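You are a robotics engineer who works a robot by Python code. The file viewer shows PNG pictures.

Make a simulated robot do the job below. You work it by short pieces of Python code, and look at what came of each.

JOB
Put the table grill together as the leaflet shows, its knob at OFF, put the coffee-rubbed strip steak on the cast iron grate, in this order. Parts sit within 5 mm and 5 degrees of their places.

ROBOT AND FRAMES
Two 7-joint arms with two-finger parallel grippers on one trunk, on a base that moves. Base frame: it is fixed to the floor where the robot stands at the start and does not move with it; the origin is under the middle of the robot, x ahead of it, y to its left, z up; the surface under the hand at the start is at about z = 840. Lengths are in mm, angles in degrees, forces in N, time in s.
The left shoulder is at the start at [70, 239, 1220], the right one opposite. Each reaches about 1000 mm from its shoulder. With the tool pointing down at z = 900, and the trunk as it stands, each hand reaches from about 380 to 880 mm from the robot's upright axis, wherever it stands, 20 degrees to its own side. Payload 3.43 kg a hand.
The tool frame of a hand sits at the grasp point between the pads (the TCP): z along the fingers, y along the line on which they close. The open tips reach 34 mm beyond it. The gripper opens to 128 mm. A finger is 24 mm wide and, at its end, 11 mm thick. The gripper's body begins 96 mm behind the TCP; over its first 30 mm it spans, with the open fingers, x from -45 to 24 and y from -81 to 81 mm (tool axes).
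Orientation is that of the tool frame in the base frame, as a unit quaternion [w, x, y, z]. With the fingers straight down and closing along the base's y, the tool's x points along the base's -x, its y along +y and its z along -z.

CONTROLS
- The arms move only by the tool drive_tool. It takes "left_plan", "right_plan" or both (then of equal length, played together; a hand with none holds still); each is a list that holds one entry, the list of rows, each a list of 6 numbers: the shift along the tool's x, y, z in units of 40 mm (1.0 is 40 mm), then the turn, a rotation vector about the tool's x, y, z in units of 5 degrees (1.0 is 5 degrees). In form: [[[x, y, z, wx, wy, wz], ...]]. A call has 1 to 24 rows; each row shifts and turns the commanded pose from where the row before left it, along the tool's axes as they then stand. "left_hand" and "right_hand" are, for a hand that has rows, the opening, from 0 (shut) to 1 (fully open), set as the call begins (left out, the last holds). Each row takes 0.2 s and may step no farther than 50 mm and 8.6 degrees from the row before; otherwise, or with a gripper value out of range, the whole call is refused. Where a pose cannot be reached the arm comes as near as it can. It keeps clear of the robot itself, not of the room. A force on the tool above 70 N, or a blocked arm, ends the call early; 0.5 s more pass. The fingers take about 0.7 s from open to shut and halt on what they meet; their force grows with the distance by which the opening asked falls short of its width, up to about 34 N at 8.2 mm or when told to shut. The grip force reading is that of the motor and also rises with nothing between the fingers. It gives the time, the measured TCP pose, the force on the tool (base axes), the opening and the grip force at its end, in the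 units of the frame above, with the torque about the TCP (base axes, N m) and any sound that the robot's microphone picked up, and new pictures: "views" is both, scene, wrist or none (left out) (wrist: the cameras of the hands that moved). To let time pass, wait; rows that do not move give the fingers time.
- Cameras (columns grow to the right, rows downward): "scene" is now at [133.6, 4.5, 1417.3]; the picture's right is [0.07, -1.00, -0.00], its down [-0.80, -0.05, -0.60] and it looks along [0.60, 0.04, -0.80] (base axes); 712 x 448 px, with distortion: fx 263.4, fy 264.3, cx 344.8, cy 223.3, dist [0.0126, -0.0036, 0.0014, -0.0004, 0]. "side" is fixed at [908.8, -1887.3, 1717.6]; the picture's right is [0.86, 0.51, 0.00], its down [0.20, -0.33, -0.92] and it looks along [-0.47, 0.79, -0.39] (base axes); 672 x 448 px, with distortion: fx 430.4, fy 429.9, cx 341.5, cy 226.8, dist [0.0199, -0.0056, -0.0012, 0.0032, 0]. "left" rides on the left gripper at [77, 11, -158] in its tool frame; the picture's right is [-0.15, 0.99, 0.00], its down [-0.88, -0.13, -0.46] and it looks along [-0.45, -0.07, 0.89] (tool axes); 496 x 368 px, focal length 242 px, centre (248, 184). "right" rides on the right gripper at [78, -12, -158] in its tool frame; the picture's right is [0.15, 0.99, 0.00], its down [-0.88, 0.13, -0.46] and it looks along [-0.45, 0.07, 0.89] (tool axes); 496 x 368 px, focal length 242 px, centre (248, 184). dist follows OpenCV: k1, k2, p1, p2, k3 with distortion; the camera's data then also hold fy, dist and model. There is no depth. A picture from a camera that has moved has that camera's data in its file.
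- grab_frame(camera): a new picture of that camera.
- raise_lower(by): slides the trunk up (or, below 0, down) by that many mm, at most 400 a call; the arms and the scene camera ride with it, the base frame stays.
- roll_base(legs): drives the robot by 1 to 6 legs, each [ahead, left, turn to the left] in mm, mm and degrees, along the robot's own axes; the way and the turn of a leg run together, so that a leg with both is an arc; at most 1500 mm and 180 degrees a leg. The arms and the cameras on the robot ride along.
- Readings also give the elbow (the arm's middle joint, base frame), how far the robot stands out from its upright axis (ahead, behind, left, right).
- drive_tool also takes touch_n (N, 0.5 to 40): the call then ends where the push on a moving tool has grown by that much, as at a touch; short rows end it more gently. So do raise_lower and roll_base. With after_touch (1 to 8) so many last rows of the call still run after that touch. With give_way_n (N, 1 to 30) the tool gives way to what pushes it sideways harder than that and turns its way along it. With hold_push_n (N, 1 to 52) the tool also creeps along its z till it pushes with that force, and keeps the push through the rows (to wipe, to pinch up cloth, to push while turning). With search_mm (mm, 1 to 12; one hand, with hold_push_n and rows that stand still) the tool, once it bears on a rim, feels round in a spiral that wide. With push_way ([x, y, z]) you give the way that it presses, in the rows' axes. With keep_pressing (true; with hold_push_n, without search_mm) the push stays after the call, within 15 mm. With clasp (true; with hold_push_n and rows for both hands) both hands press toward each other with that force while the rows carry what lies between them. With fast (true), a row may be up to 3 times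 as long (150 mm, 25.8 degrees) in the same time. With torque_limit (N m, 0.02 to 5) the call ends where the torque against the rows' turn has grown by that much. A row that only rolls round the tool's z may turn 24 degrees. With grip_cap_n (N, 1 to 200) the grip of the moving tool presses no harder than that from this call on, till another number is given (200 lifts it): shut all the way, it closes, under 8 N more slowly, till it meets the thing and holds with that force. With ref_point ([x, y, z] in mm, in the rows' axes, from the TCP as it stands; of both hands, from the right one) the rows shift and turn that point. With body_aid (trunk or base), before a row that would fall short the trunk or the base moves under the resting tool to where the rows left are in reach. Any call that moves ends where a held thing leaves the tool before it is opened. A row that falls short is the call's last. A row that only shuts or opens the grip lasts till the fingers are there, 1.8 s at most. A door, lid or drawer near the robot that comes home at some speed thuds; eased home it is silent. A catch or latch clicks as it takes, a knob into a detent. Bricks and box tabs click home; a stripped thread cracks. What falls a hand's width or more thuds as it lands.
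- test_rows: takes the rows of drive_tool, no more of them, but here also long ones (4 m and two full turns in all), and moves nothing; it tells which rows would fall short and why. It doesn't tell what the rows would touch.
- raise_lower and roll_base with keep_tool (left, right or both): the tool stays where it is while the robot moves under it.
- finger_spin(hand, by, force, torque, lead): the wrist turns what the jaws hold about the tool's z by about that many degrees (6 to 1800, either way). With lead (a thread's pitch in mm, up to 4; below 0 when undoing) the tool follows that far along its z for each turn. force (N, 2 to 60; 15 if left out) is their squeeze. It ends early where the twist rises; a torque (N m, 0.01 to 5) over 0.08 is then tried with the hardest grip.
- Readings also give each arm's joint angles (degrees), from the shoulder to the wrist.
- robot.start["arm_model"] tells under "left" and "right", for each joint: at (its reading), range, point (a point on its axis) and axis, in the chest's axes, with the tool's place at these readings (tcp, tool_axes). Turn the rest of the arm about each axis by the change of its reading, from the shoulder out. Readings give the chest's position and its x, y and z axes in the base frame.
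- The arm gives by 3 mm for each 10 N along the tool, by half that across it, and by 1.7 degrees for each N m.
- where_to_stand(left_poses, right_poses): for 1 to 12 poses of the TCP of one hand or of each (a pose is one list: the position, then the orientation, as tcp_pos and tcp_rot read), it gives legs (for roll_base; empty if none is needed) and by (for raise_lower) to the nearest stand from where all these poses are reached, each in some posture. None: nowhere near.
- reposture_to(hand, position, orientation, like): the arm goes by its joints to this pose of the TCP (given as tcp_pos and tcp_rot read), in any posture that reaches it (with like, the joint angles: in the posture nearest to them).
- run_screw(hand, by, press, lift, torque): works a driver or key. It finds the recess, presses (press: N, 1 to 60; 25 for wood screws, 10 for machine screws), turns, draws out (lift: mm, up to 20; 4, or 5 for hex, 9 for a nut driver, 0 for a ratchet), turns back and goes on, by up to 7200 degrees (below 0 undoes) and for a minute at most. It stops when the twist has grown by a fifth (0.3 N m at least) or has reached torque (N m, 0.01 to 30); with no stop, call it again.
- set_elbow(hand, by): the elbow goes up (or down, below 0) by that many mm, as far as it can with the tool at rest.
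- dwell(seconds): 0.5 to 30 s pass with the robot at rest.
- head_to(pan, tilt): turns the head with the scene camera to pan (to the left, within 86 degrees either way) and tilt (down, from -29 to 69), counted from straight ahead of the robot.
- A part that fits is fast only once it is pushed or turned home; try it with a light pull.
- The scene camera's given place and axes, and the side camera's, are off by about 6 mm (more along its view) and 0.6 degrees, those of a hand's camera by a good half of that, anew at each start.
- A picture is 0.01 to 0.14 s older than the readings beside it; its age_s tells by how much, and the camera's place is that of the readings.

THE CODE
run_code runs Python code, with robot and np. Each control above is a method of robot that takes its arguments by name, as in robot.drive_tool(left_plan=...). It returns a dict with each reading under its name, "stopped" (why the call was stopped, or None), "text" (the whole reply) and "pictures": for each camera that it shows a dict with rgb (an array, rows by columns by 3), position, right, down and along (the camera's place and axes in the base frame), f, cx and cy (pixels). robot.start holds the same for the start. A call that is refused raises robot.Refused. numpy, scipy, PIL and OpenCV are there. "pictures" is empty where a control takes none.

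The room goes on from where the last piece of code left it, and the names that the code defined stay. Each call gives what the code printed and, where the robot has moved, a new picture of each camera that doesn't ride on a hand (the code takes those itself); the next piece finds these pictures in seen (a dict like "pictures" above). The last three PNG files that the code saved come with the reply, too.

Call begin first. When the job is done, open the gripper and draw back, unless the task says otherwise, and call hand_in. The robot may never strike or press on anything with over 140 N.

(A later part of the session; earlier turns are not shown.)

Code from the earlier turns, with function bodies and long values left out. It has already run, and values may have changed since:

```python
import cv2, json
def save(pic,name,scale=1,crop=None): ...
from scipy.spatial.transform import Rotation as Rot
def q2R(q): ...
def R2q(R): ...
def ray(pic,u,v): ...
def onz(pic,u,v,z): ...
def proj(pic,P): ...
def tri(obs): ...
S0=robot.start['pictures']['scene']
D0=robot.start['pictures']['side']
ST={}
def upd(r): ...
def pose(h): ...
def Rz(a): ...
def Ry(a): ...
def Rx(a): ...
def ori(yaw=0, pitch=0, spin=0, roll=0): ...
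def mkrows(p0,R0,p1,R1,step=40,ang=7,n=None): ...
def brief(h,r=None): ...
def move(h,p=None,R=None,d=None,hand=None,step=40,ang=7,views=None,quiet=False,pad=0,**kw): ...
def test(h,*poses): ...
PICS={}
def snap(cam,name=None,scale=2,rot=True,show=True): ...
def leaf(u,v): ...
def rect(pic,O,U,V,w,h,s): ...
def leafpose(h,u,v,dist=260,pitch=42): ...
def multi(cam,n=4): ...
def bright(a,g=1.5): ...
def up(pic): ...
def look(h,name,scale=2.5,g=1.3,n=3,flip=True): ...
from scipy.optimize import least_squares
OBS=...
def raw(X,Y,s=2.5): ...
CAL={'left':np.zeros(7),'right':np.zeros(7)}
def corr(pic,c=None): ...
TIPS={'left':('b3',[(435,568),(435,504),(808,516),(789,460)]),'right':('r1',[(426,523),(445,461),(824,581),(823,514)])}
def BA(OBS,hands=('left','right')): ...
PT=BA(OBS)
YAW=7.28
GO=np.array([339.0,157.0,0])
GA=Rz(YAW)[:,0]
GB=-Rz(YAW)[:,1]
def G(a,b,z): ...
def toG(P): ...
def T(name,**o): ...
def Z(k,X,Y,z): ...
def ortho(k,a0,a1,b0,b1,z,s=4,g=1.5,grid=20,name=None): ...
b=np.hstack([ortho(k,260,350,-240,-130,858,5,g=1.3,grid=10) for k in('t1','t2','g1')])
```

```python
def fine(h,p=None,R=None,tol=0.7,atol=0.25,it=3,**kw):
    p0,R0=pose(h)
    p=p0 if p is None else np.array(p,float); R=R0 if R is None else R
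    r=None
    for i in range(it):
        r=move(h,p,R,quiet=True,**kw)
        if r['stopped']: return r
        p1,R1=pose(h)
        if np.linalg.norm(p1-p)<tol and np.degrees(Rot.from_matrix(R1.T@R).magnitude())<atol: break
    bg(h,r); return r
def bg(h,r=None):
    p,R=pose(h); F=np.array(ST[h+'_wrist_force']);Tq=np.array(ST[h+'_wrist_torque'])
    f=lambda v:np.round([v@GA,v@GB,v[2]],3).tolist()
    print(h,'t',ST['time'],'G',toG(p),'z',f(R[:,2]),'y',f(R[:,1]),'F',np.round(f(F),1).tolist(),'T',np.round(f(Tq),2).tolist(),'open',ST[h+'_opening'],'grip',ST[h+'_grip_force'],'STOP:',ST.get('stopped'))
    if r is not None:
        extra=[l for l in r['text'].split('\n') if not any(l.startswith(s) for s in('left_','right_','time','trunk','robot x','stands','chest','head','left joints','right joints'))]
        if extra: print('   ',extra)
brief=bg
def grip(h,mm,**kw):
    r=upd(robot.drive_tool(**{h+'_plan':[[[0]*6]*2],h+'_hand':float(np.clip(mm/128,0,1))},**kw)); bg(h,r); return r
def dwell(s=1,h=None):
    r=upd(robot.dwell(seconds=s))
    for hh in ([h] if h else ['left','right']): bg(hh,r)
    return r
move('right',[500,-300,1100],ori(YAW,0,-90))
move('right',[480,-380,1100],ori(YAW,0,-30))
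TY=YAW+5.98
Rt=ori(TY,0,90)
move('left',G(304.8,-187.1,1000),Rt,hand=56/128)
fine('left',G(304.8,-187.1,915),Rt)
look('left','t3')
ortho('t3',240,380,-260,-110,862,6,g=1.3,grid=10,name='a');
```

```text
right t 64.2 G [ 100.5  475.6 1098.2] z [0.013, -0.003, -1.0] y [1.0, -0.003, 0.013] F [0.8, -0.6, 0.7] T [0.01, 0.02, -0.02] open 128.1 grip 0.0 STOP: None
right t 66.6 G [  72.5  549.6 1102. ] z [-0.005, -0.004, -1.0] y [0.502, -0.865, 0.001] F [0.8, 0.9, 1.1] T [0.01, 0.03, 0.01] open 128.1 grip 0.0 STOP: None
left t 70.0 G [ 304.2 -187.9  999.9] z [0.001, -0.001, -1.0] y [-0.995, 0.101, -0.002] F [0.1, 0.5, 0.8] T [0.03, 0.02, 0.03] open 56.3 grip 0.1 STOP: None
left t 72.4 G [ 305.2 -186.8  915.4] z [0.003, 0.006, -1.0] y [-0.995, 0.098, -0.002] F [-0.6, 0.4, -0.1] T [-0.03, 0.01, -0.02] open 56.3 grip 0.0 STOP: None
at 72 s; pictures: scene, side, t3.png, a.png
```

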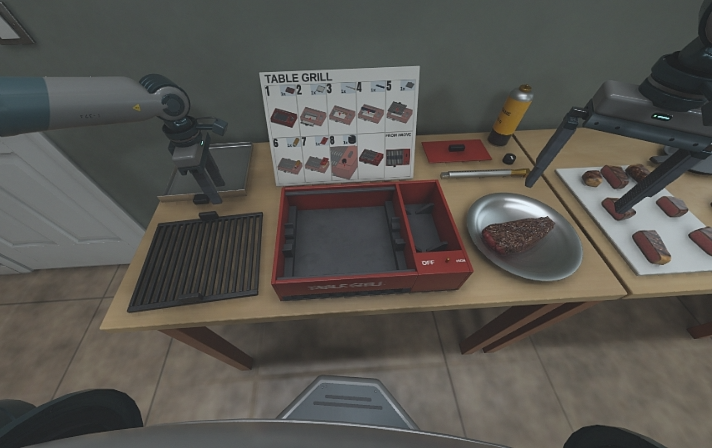

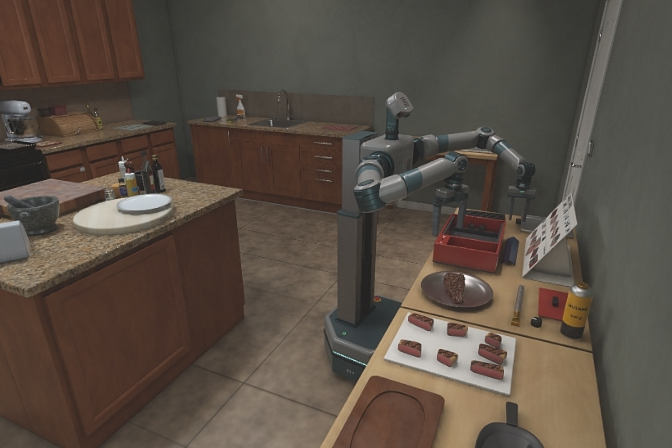

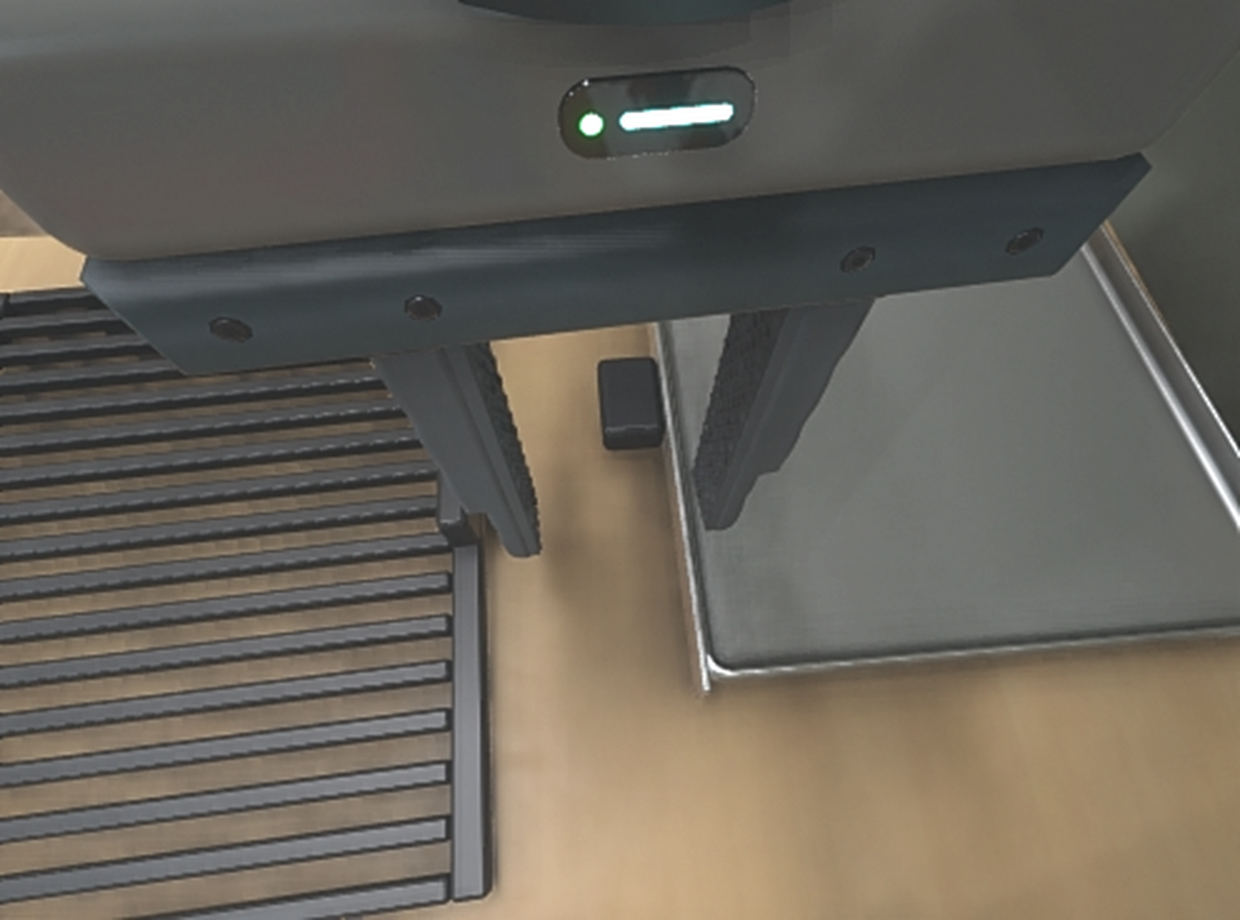

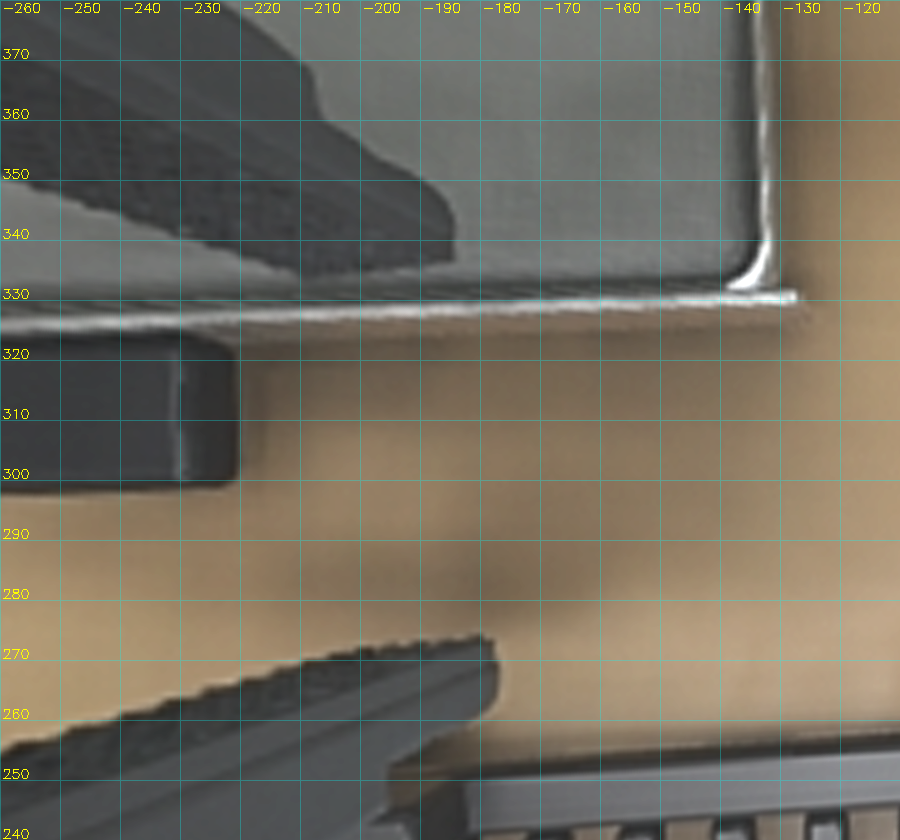

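```python
move('left',G(304.8,-220,990),Rt)
look('left','t4')
a=ortho('t4',260,580,-420,-100,860,3.5,g=1.1,name='a')
sc=robot.grab_frame(camera='scene')['pictures']['scene']
save(np.vstack([np.asarray(S0['rgb'])[50:330,90:440],np.asarray(sc['rgb'])[50:330,90:440]]),'b.png',2.2)
```

```text
left t 73.6 G [ 306.3 -220.8  987.6] z [-0.009, 0.006, -1.0] y [-0.994, 0.107, 0.009] F [-0.3, -0.6, 0.2] T [0.01, 0.01, 0.01] open 56.3 grip 0.0 STOP: None
at 74 s; pictures: scene, side, t4.png, a.png, b.png
```

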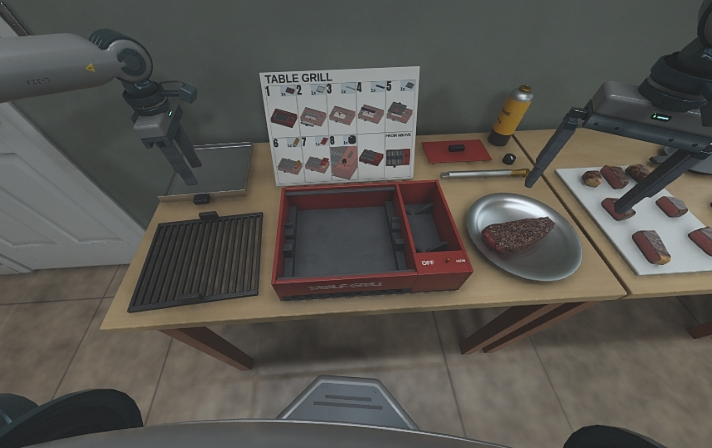

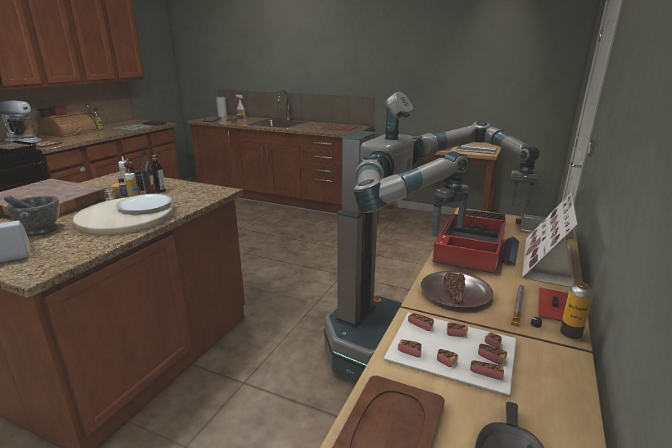

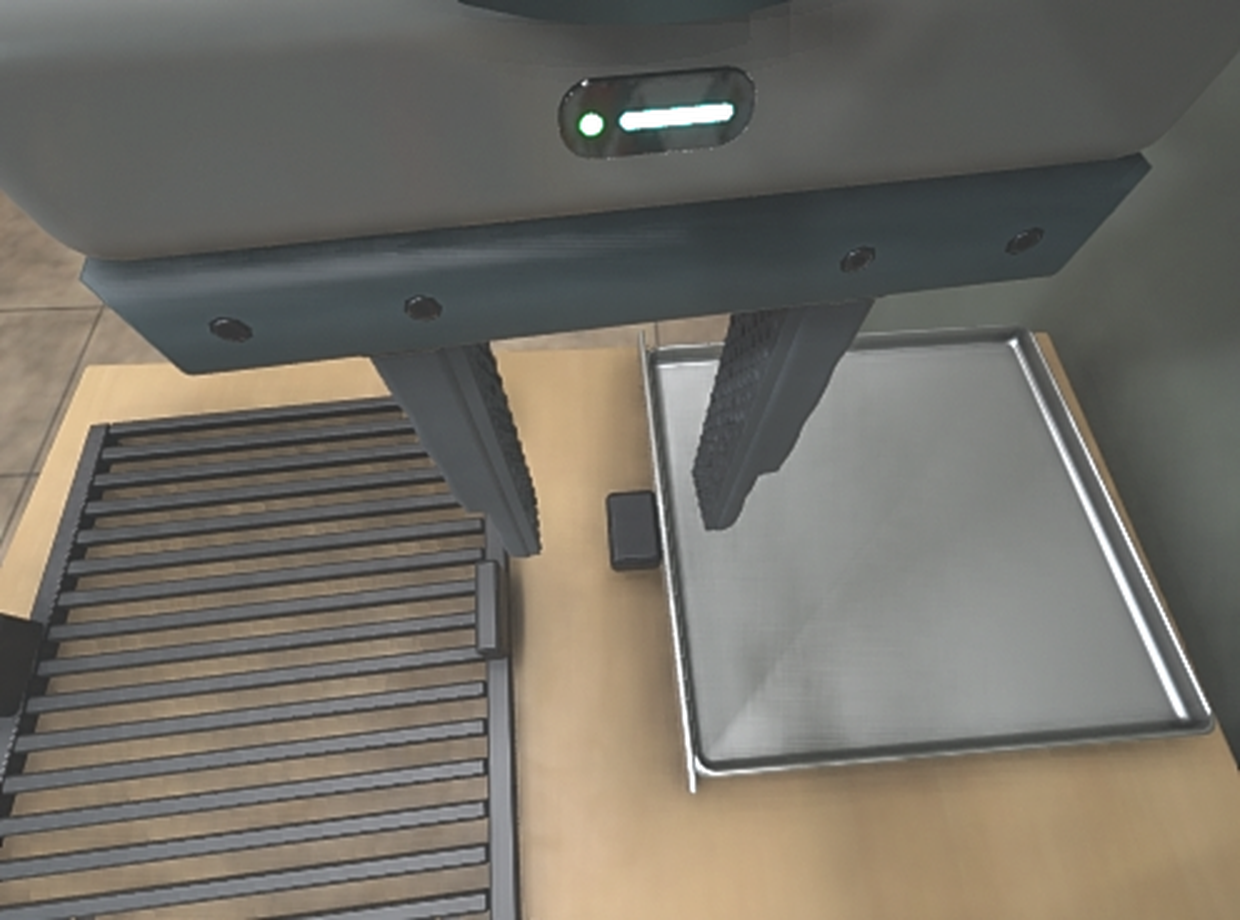

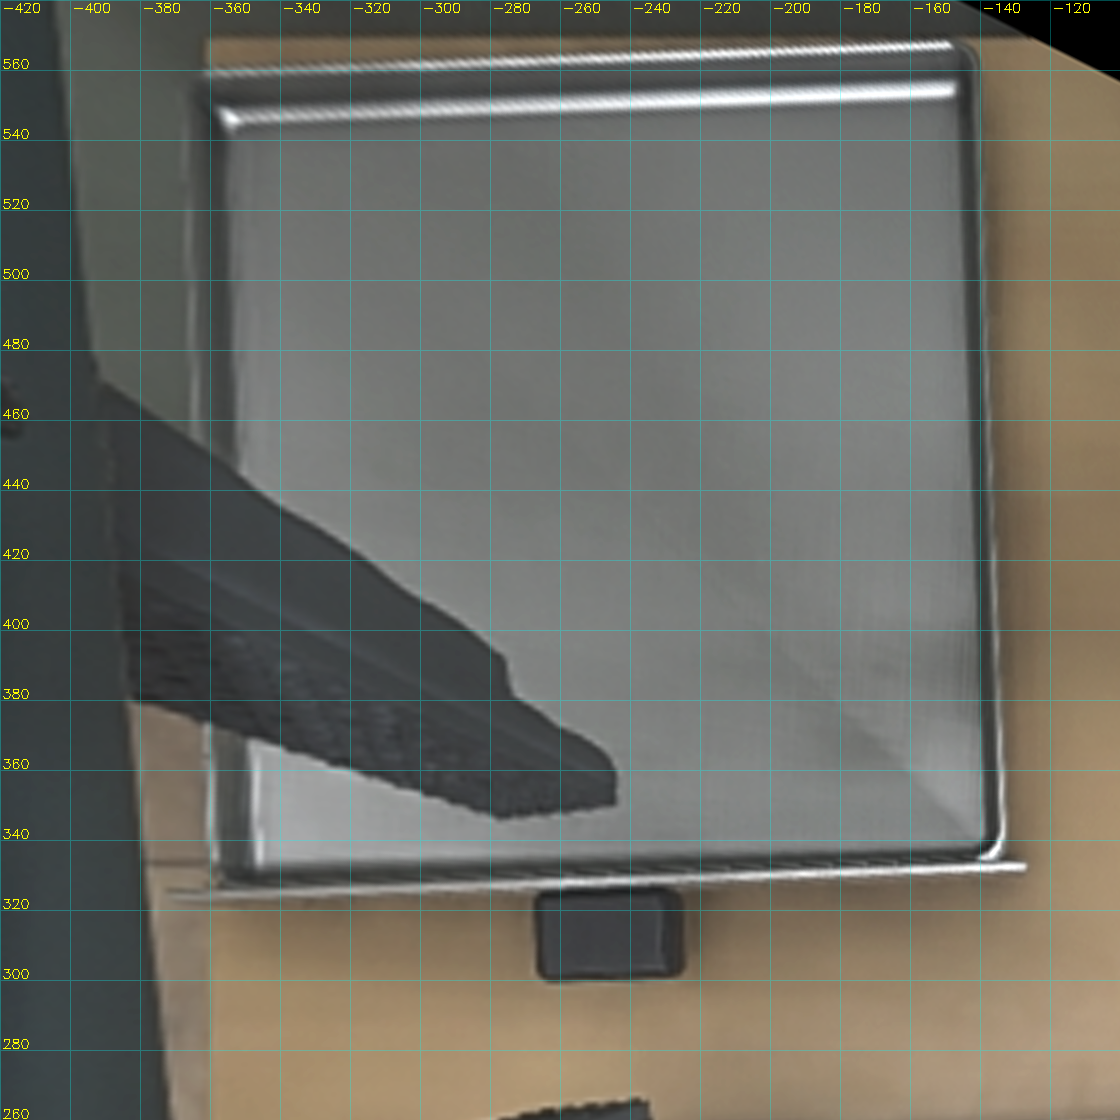

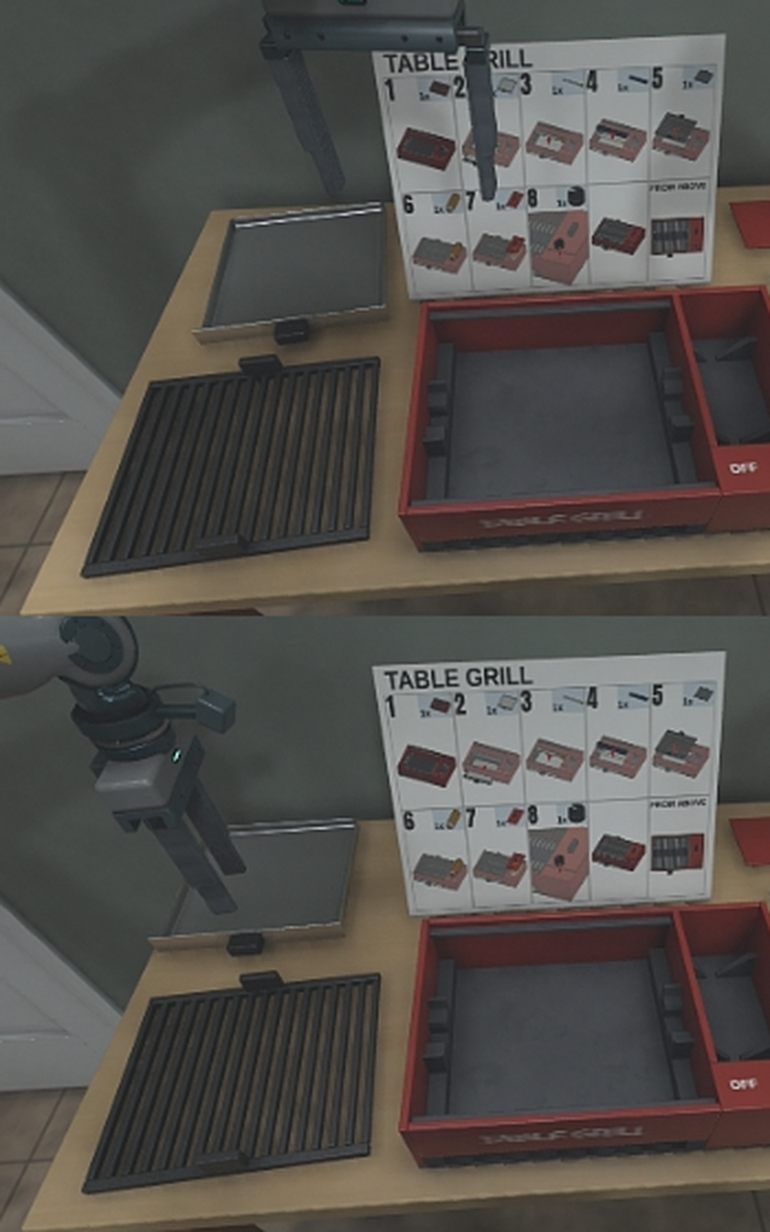

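```python
TY=YAW+1.9
Rt=ori(TY,0,90)
fine('left',G(316,-249.2,910),Rt)
look('left','t5')
ortho('t5',270,380,-330,-110,862,6,g=1.3,grid=10,name='a');
```

```text
left t 75.9 G [ 318.  -248.3  908.6] z [-0.007, 0.001, -1.0] y [-1.0, 0.026, 0.007] F [-0.4, 0.5, 0.2] T [0.0, 0.0, 0.01] open 56.3 grip 0.0 STOP: None
at 76 s; pictures: scene, side, t5.png, a.png
```

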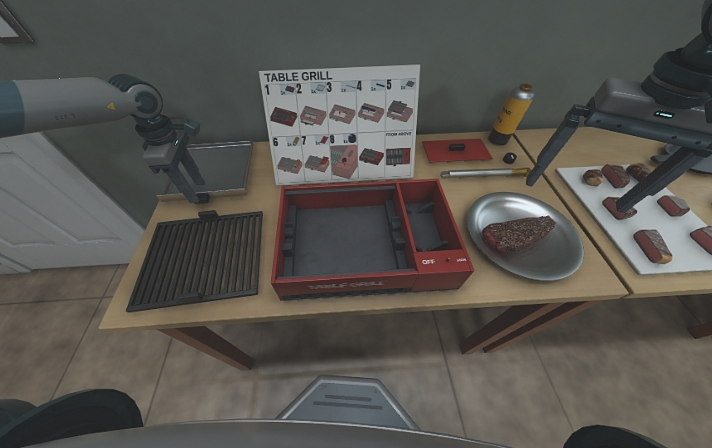

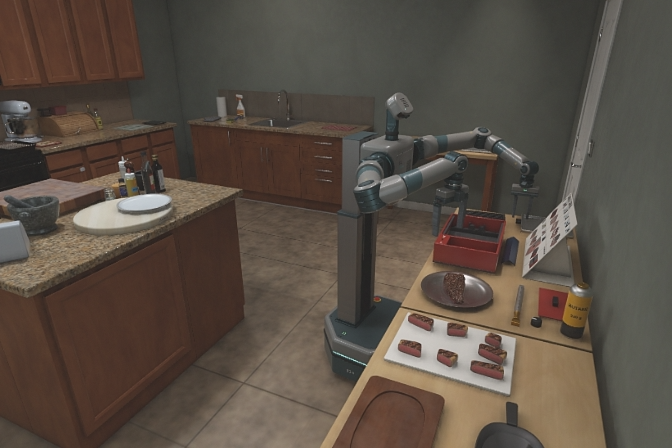

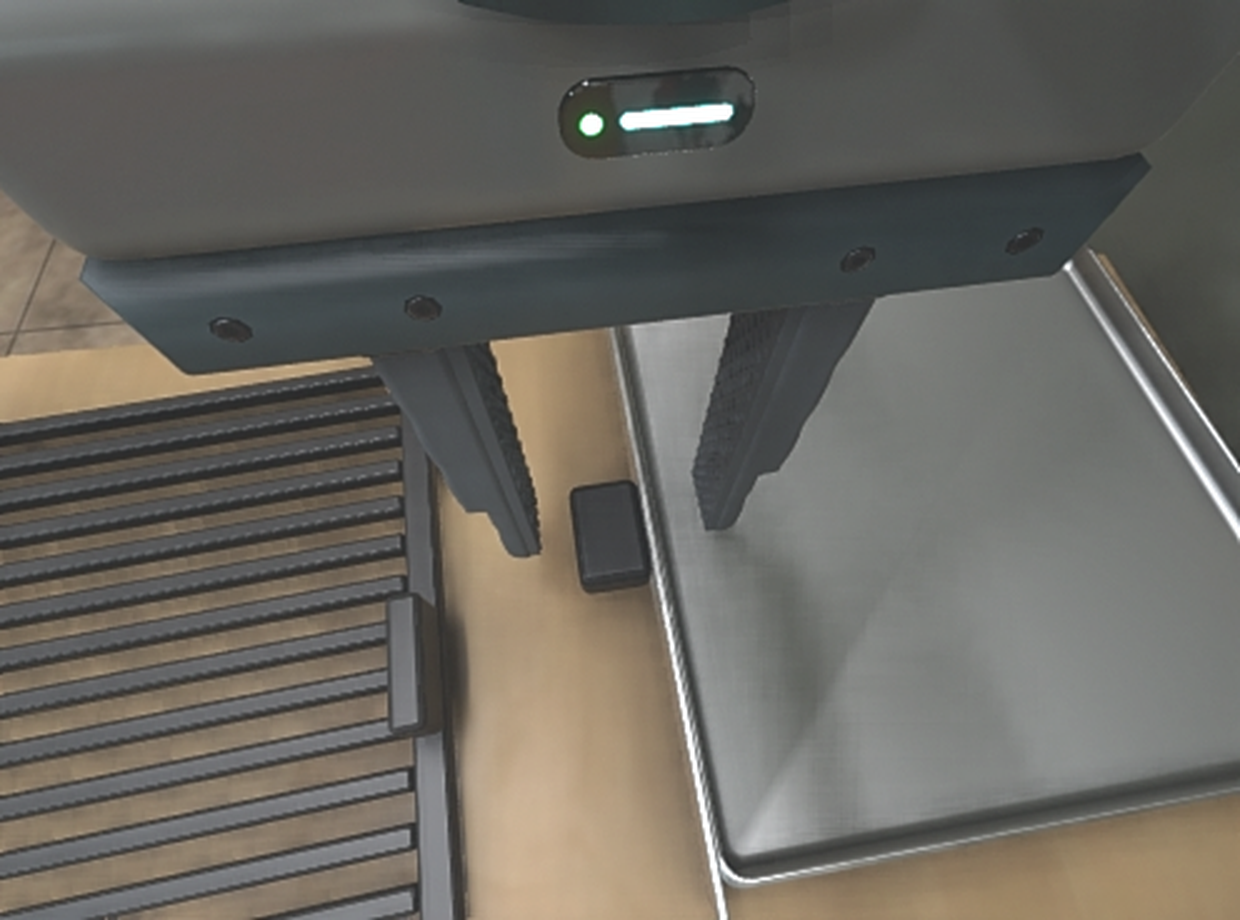

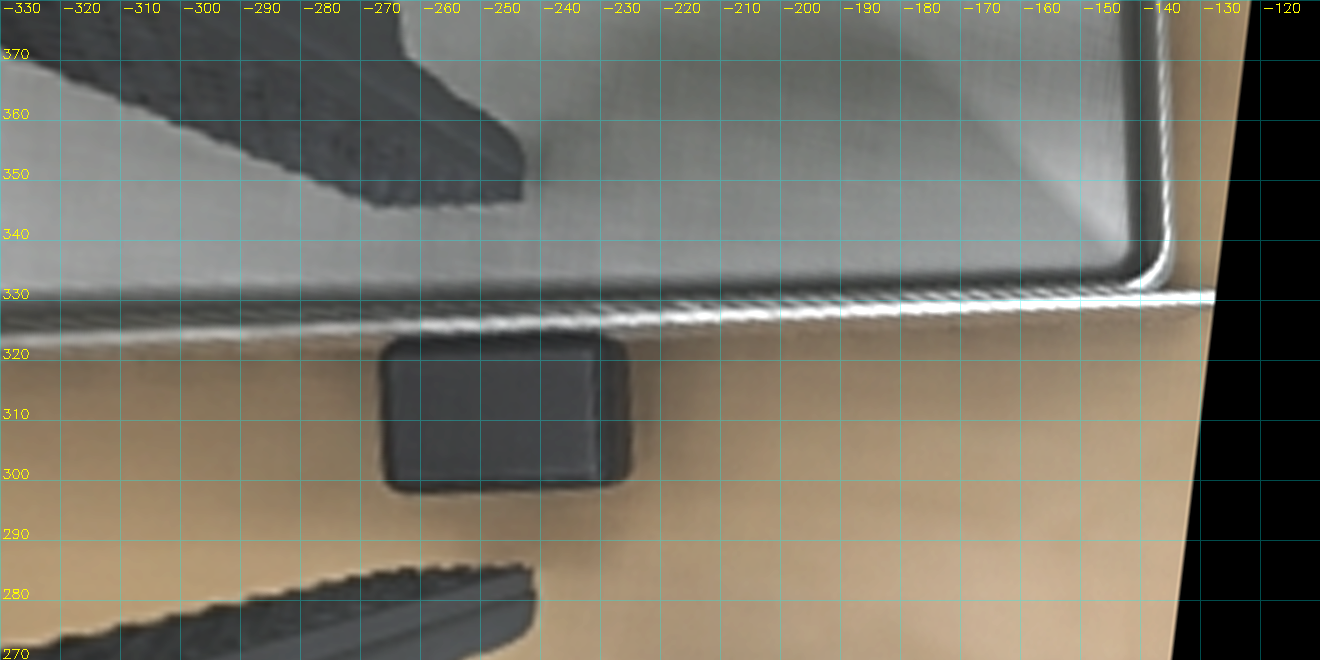

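```python
for i in range(2):
    r=upd(robot.drive_tool(left_plan=[[[0]*6]*2])); bg('left')
for d in ([-2,0,0],[-2,0,0],[2,0,0],[2,0,0],[0,0,2],[0,0,2],[0,0,-2],[0,0,-2]):
    move('left',d=GA*d[0]+GB*d[1]+np.array([0,0,d[2]]),quiet=True); print(d,toG(pose('left')[0]),ST['chest position'],ST['time'])
```

```text
left t 76.4 G [ 318.1 -248.6  908.7] z [-0.007, 0.001, -1.0] y [-1.0, 0.026, 0.007] F [0.1, 0.1, -0.2] T [-0.02, -0.02, -0.01] open 56.3 grip 0.1 STOP: None
left t 76.9 G [ 318.1 -248.6  908.7] z [-0.007, 0.001, -1.0] y [-1.0, 0.026, 0.007] F [-0.1, 0.2, -0.7] T [0.02, 0.01, 0.01] open 56.3 grip 0.1 STOP: None
[-2, 0, 0] [ 314.6 -250.8  909.8] [3.7, -0.3, 1216.6] 77.5
[-2, 0, 0] [ 311.9 -250.8  909. ] [3.7, -0.2, 1216.6] 78.1
[2, 0, 0] [ 316.9 -250.4  911.9] [3.9, -0.3, 1216.6] 78.9
[2, 0, 0] [ 318.9 -249.5  911. ] [3.9, -0.3, 1216.6] 79.4
[0, 0, 2] [ 318.5 -251.7  912.5] [3.8, -0.3, 1216.6] 80.1
[0, 0, 2] [ 317.9 -250.9  914.1] [3.8, -0.3, 1216.6] 80.5
[0, 0, -2] [ 317.8 -250.8  914.3] [3.8, -0.3, 1216.6] 80.9
[0, 0, -2] [ 317.2 -249.3  910.5] [3.8, -0.3, 1216.6] 81.7
at 82 s; pictures: scene, side
```

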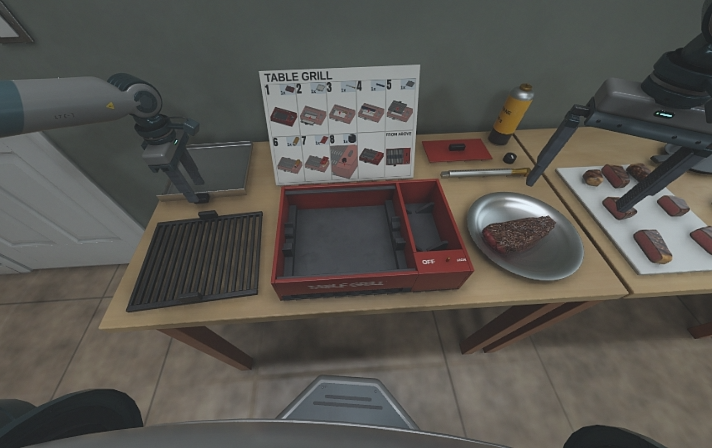

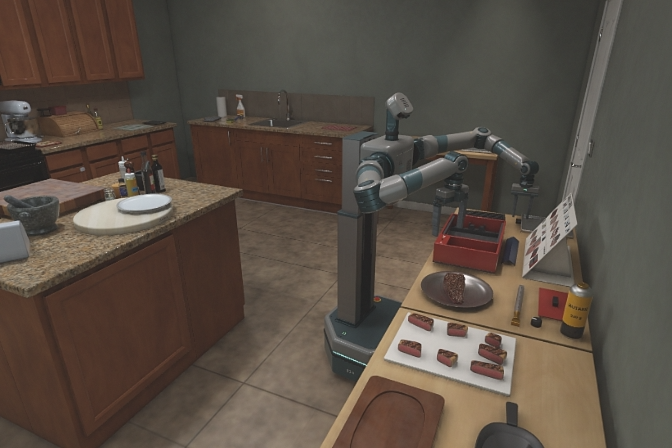

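```python
EST={h:pose(h) for h in('left','right')}
EST['left']=(G(317.8,-250.3,910.4),pose('left')[1])
def resync(*hs):
    for h in hs or('left','right'): EST[h]=pose(h)
def post(h,p1,R1,r,k=0.35):
    pm,Rm=pose(h); dv=Rot.from_matrix(R1.T@Rm).as_rotvec()
    if r['stopped'] or 'out of reach' in r['text'] or np.linalg.norm(pm-p1)>5 or np.degrees(np.linalg.norm(dv))>2: EST[h]=(pm,Rm)
    else: EST[h]=(p1+k*(pm-p1),R1@Rot.from_rotvec(k*dv).as_matrix())
def move(h,p=None,R=None,d=None,hand=None,step=40,ang=7,views=None,quiet=False,pad=0,k=0.35,**kw):
    p0,R0=EST[h]
    if np.linalg.norm(p0-pose(h)[0])>8: resync(h); p0,R0=EST[h]
    p1=p0.copy() if p is None else np.array(p,float)
    if d is not None: p1=p1+GA*d[0]+GB*d[1]+np.array([0,0,d[2]])
    R1=R0 if R is None else R
    rows=mkrows(p0,R0,p1,R1,step,ang)+[[0]*6]*pad
    while rows:
        a={h+'_plan':[rows[:24]]}; rows=rows[24:]
        if hand is not None: a[h+'_hand']=hand
        r=upd(robot.drive_tool(**a,**kw))
        if r['stopped'] or 'out of reach' in r['text']: break
    post(h,p1,R1,r,k)
    if not quiet or r['stopped'] or 'out of reach' in r['text']: bg(h,r)
    return r
def fine(h,p=None,R=None,tol=1.0,atol=0.35,it=4,**kw):
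    p0,R0=EST[h]
    p=p0 if p is None else np.array(p,float); R=R0 if R is None else R
    for i in range(it):
        r=move(h,p,R,quiet=True,k=0.5,**kw)
        if r['stopped'] or 'out of reach' in r['text']: return r
        p1,R1=pose(h)
        if np.linalg.norm(p1-p)<tol and np.degrees(Rot.from_matrix(R1.T@R).magnitude())<atol: break
    bg(h,r); return r
fine('left',G(314.5,-248.8,900),Rt)
r=move('left',G(314.5,-248.8,868),Rt,step=3,touch_n=4)
print(r['text'])
```

```text
left t 83.0 G [ 315.2 -248.9  899.8] z [0.0, 0.0, -1.0] y [-0.999, 0.034, 0.0] F [-0.2, 0.6, -0.1] T [-0.03, -0.0, 0.02] open 56.3 grip 0.0 STOP: None
left t 85.5 G [ 314.5 -247.5  878.4] z [0.0, 0.0, -1.0] y [-0.999, 0.034, 0.0] F [-0.1, -0.1, 0.7] T [-0.03, -0.0, 0.02] open 56.3 grip 0.0 STOP: stopped in row 10 (left hand): the force on the tool changed by as much as was asked; the commanded pose now lies on the row's line, as far along as the tool got
    ["stopped in row 10 (left hand): the force on the tool changed by as much as was asked; the commanded pose now lies on the row's line, as far along as the tool got"]
time: 85.5
left_tcp_pos: [619.6, 442.4, 878.4]
left_tcp_rot: [0.0, 0.762, -0.648, 0.0]
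left_wrist_force: [-0.1, 0.1, 0.7]
left_wrist_torque: [-0.03, 0.0, 0.02]
left_opening: 56.3
left_grip_force: 0.0
left_joint angles: [97.2, 56.5, -117.1, 89.9, -85.9, 68.8, -49.0]
left_elbow: [329.6, 581.4, 1236.3]
right_tcp_pos: [480.9, -379.0, 1101.8]
right_tcp_rot: [-0.003, 0.199, 0.98, 0.0]
right_wrist_force: [0.6, 0.2, -0.2]
right_wrist_torque: [-0.06, 0.0, 0.0]
right_opening: 128.1
right_grip_force: 0.1
right_joint angles: [94.8, 67.3, -75.1, 119.7, -78.3, 105.9, -102.9]
right_elbow: [260.7, -618.8, 1238.4]
left joints allow a turn about the tool's z of: [120.0, -220.0]
trunk travel left (down, up): [-697.0, 243.0]
robot x, y, heading: [-2.8, 1.0, -0.2]
stands out: [688.0, 299.0, 662.0, 700.0]
chest position: [3.7, -0.3, 1216.5]
chest axes: [[1.0, 0.0, -0.0035], [0.0, 1.0, 0.0], [0.0035, 0.0, 1.0]]
head pan, tilt: [3.7, 52.6]
stopped in row 10 (left hand): the force on the tool changed by as much as was asked; the commanded pose now lies on the row's line, as far along as the tool got
at 86 s; pictures: scene, side
```

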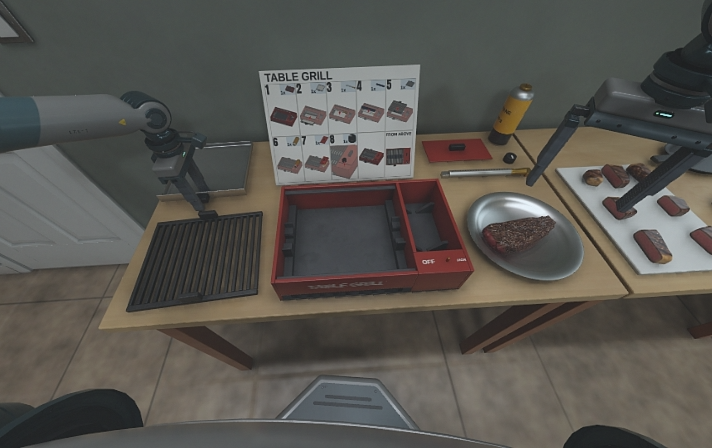

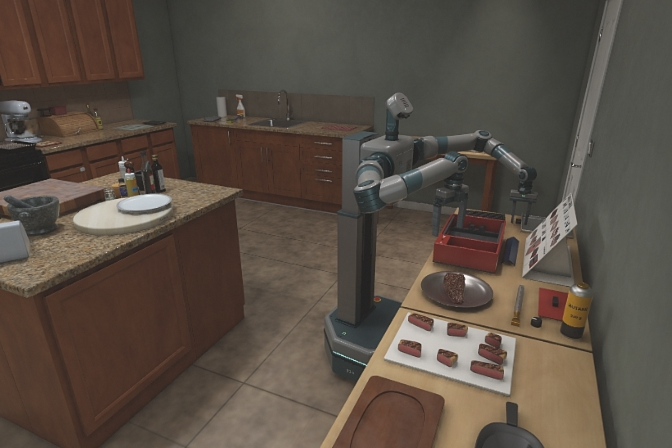

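```python
move('left',G(314.5,-248.5,880),Rt)
grip('left',0)
dwell(0.6,'left')
look('left','t6')
move('left',d=[0,0,25],step=5)
dwell(1,'left')
look('left','t7')
```

```text
left t 86.1 G [ 313.8 -248.2  878.1] z [0.0, 0.0, -1.0] y [-0.999, 0.034, 0.0] F [-0.7, -0.7, -0.6] T [0.0, -0.01, 0.03] open 56.3 grip 0.0 STOP: None
left t 86.8 G [ 314.8 -249.4  879.5] z [0.0, 0.0, -1.0] y [-0.999, 0.034, 0.0] F [-0.4, 0.7, 1.1] T [0.34, -0.05, 0.12] open 32.6 grip 34.0 STOP: None
left t 87.4 G [ 314.8 -249.5  879.5] z [0.0, 0.0, -1.0] y [-0.999, 0.034, 0.0] F [-0.4, -0.8, 0.4] T [-0.07, 0.04, 0.01] open 32.6 grip 33.8 STOP: None
left t 89.2 G [ 315.1 -249.8  905.1] z [-0.001, 0.001, -1.0] y [-0.999, 0.034, 0.002] F [-1.0, -0.9, -1.9] T [-0.0, -0.28, 0.03] open 32.6 grip 34.2 STOP: None
left t 90.2 G [ 315.2 -249.5  905.2] z [-0.001, 0.001, -1.0] y [-0.999, 0.034, 0.002] F [1.5, -0.0, -2.8] T [0.0, -0.24, 0.02] open 32.6 grip 33.9 STOP: None
at 90 s; pictures: scene, side, t6.png, t7.png
```

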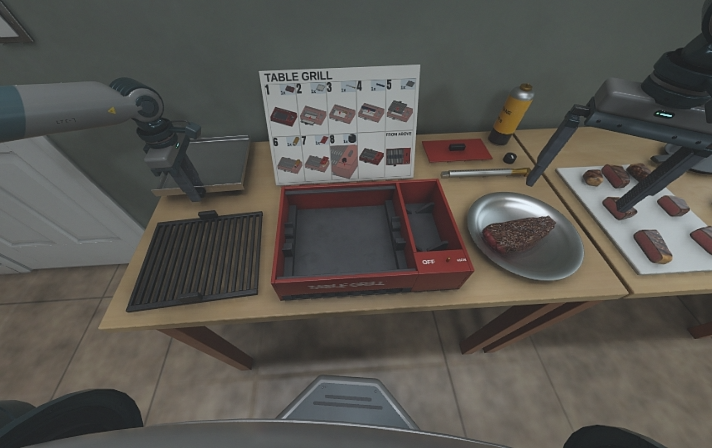

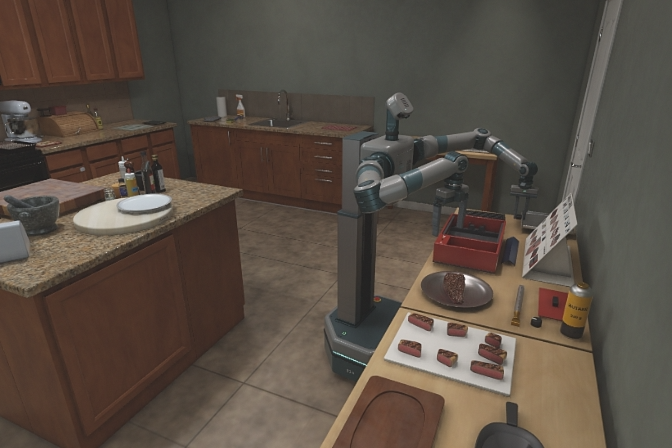

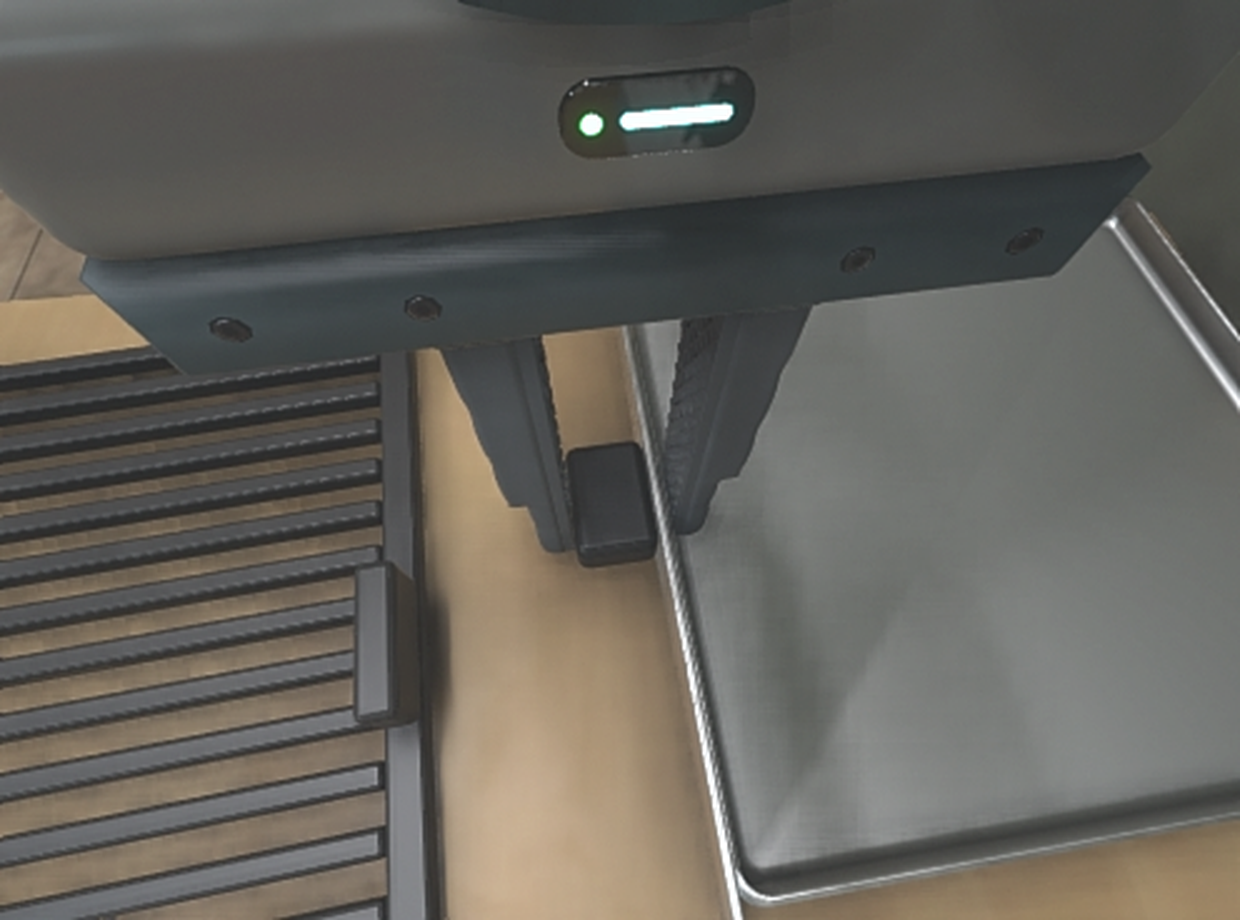

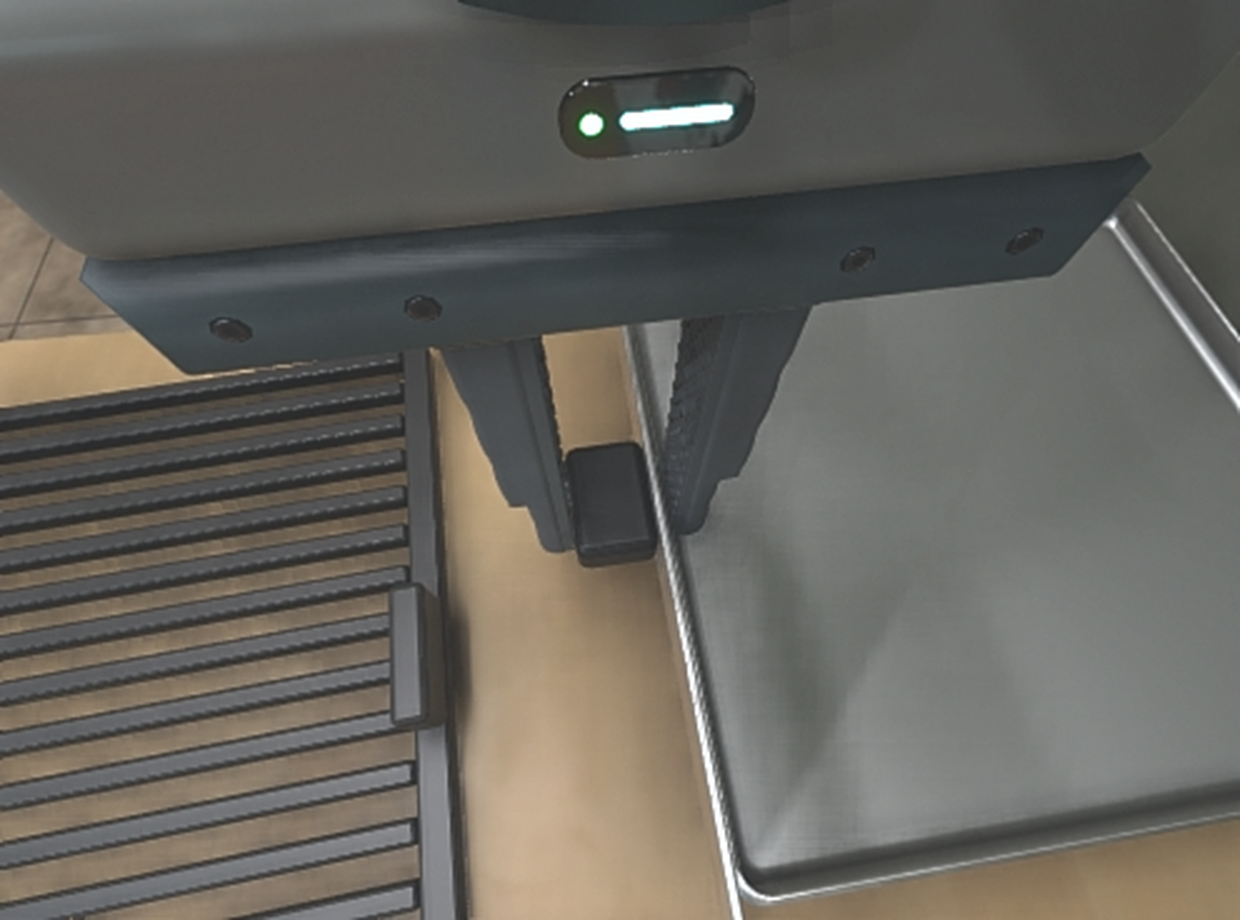

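```python
move('left',d=[0,0,60],step=15)
move('left',G(250,-249,1020),step=20)
print('island floor corner',onz(D0,243,318,0),onz(D0,185,365,0),'top corner',onz(D0,243,189,900),onz(D0,28,290,900))
print('back counter',onz(D0,200,196,0),onz(D0,340,212,0), 'left counter',onz(D0,180,196,0))
print('base',onz(D0,325,325,150),onz(D0,360,375,50))
```

```text
left t 91.5 G [ 314.  -249.   963.9] z [-0.001, 0.001, -1.0] y [-0.999, 0.034, 0.002] F [-0.2, -0.4, -2.0] T [0.04, -0.28, 0.01] open 32.6 grip 33.8 STOP: None
left t 93.3 G [ 251.  -248.7 1017.6] z [-0.001, 0.001, -1.0] y [-0.999, 0.034, 0.002] F [-0.8, -0.2, -2.6] T [0.02, -0.26, -0.02] open 32.6 grip 34.1 STOP: None
island floor corner [-932.5 -110.     0. ] [-898.3 -635.2    0. ] top corner [-915.   -12.9  900. ] [ -756.5 -1307.4   900. ]
back counter [-3183.8  1564.7    -0. ] [-1408.  1976.    -0.] left counter [-3395.7  1437.5     0. ]
base [-292.4  -64.5  150. ] [  43.3 -235.1   50. ]
at 93 s; pictures: scene, side
```

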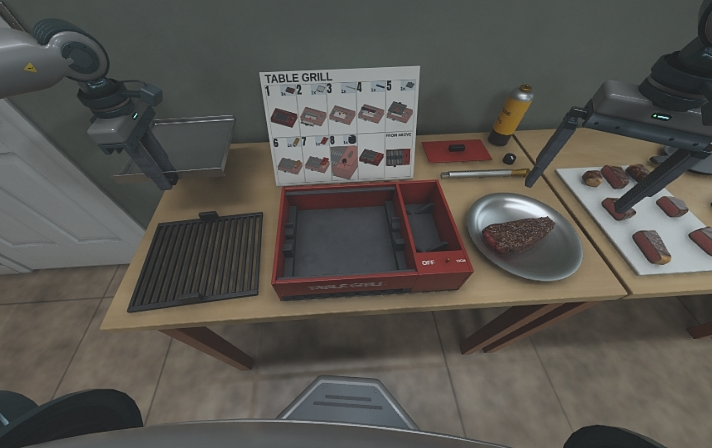

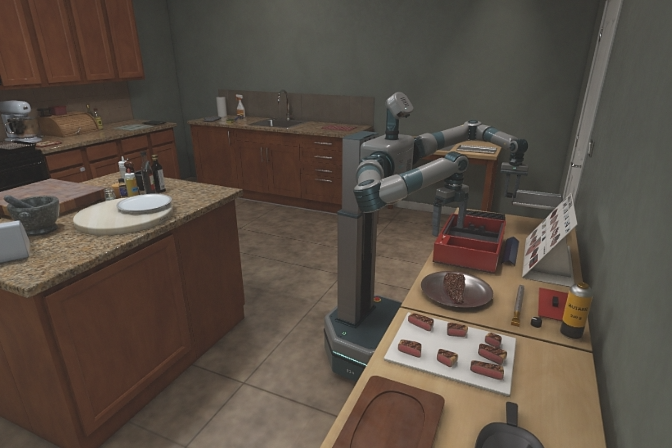

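```python
def roll(legs,**kw):
    r=upd(robot.roll_base(legs=legs,**kw)); resync(); print('base',ST['robot x, y, heading'],'G',toG(list(ST['robot x, y, heading'][:2])+[0]),r['stopped'],ST['stands out']); return r
def goto(a,b,head=YAW,**kw):
    x,y,h=ST['robot x, y, heading']; t=G(a,b,0)-[x,y,0]; l=Rz(h).T@t
    return roll([[float(l[0]),float(l[1]),0.],[0.,0.,float(head-h)]] if abs(head-h)>1 else [[float(l[0]),float(l[1]),0.]],**kw)
goto(-710,170)
bg('left');bg('right')
r=upd(robot.head_to(pan=0,tilt=48))
test('right',(G(-170,330,1020),ori(YAW+20,35)))
```

```text
base [-343.1, -99.9, 7.6] G [-709.2  168.4    0. ] None [625.0, 299.0, 696.0, 701.0]
left t 96.4 G [-154.3 -266.5 1018.6] z [-0.003, 0.0, -1.0] y [-0.986, 0.169, 0.003] F [0.6, 0.6, -2.1] T [-0.04, -0.28, -0.01] open 32.6 grip 33.9 STOP: None
right t 96.4 G [-226.6  549.7 1100.2] z [-0.008, -0.002, -1.0] y [0.384, -0.923, -0.001] F [-0.3, 0.2, -0.3] T [0.01, 0.03, 0.03] open 128.1 grip 0.0 STOP: None
every row is in reach
at 97 s; pictures: scene, side
```

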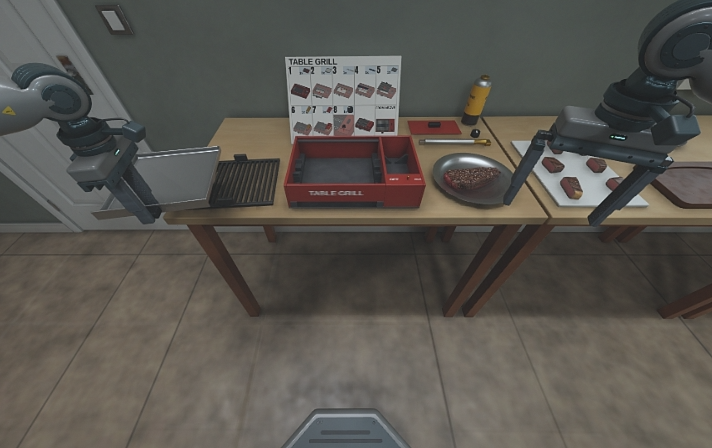

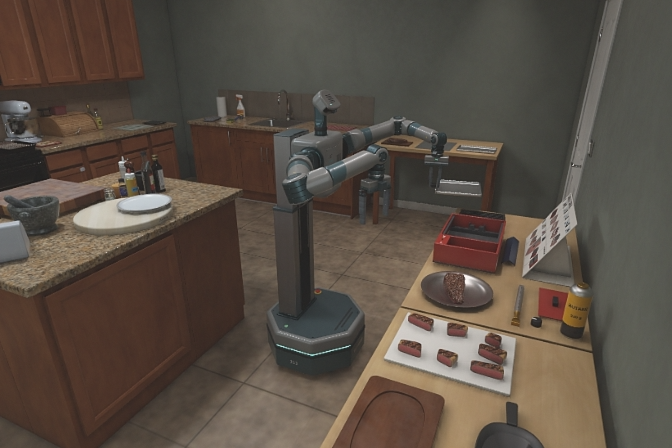

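```python
move('right',G(-160,300,1020),ori(YAW,25))
move('right',G(-80,150,930),ori(YAW,45))
look('right','f1',g=1.8)
pic=corr(PICS['f1']);pic['cx']-=.5;pic['cy']-=.5
def front(pic,a,b0,b1,z0,z1,s=4,g=2,grid=10):
    im=bright(rect(pic,G(a,b0,z1),GB,np.array([0,0,-1.]),b1-b0,z1-z0,s),g).copy();ov=im.copy()
    for z in range(int(np.ceil(z0/grid))*grid,int(z1)+1,grid):
        y=int(round((z1-z)*s)); cv2.line(ov,(0,y),(im.shape[1],y),(0,255,255),1)
        for q in(im,ov): cv2.putText(q,str(z),(2,y-2),0,.45,(255,255,0),1)
    for b in range(int(np.ceil(b0/20))*20,int(b1)+1,20):
        x=int(round((b-b0)*s)); cv2.line(ov,(x,0),(x,im.shape[0]),(0,255,255),1)
        for q in(im,ov): cv2.putText(q,str(b),(x+2,12),0,.45,(255,255,0),1)
    return cv2.addWeighted(im,.75,ov,.25,0)
save(front(pic,0,-20,330,820,950,4.5),'a.png')
```

```text
right t 99.4 G [-159.9  298.6 1019.5] z [0.42, 0.004, -0.907] y [0.005, -1.0, -0.002] F [-0.1, -0.5, 0.0] T [-0.0, 0.01, -0.04] open 128.1 grip 0.1 STOP: None
right t 101.0 G [-80.8 149.6 926.9] z [0.706, 0.0, -0.708] y [-0.003, -1.0, -0.004] F [0.1, 0.2, 0.2] T [0.0, 0.0, 0.02] open 128.1 grip 0.0 STOP: None
at 101 s; pictures: scene, side, f1.png, a.png
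```

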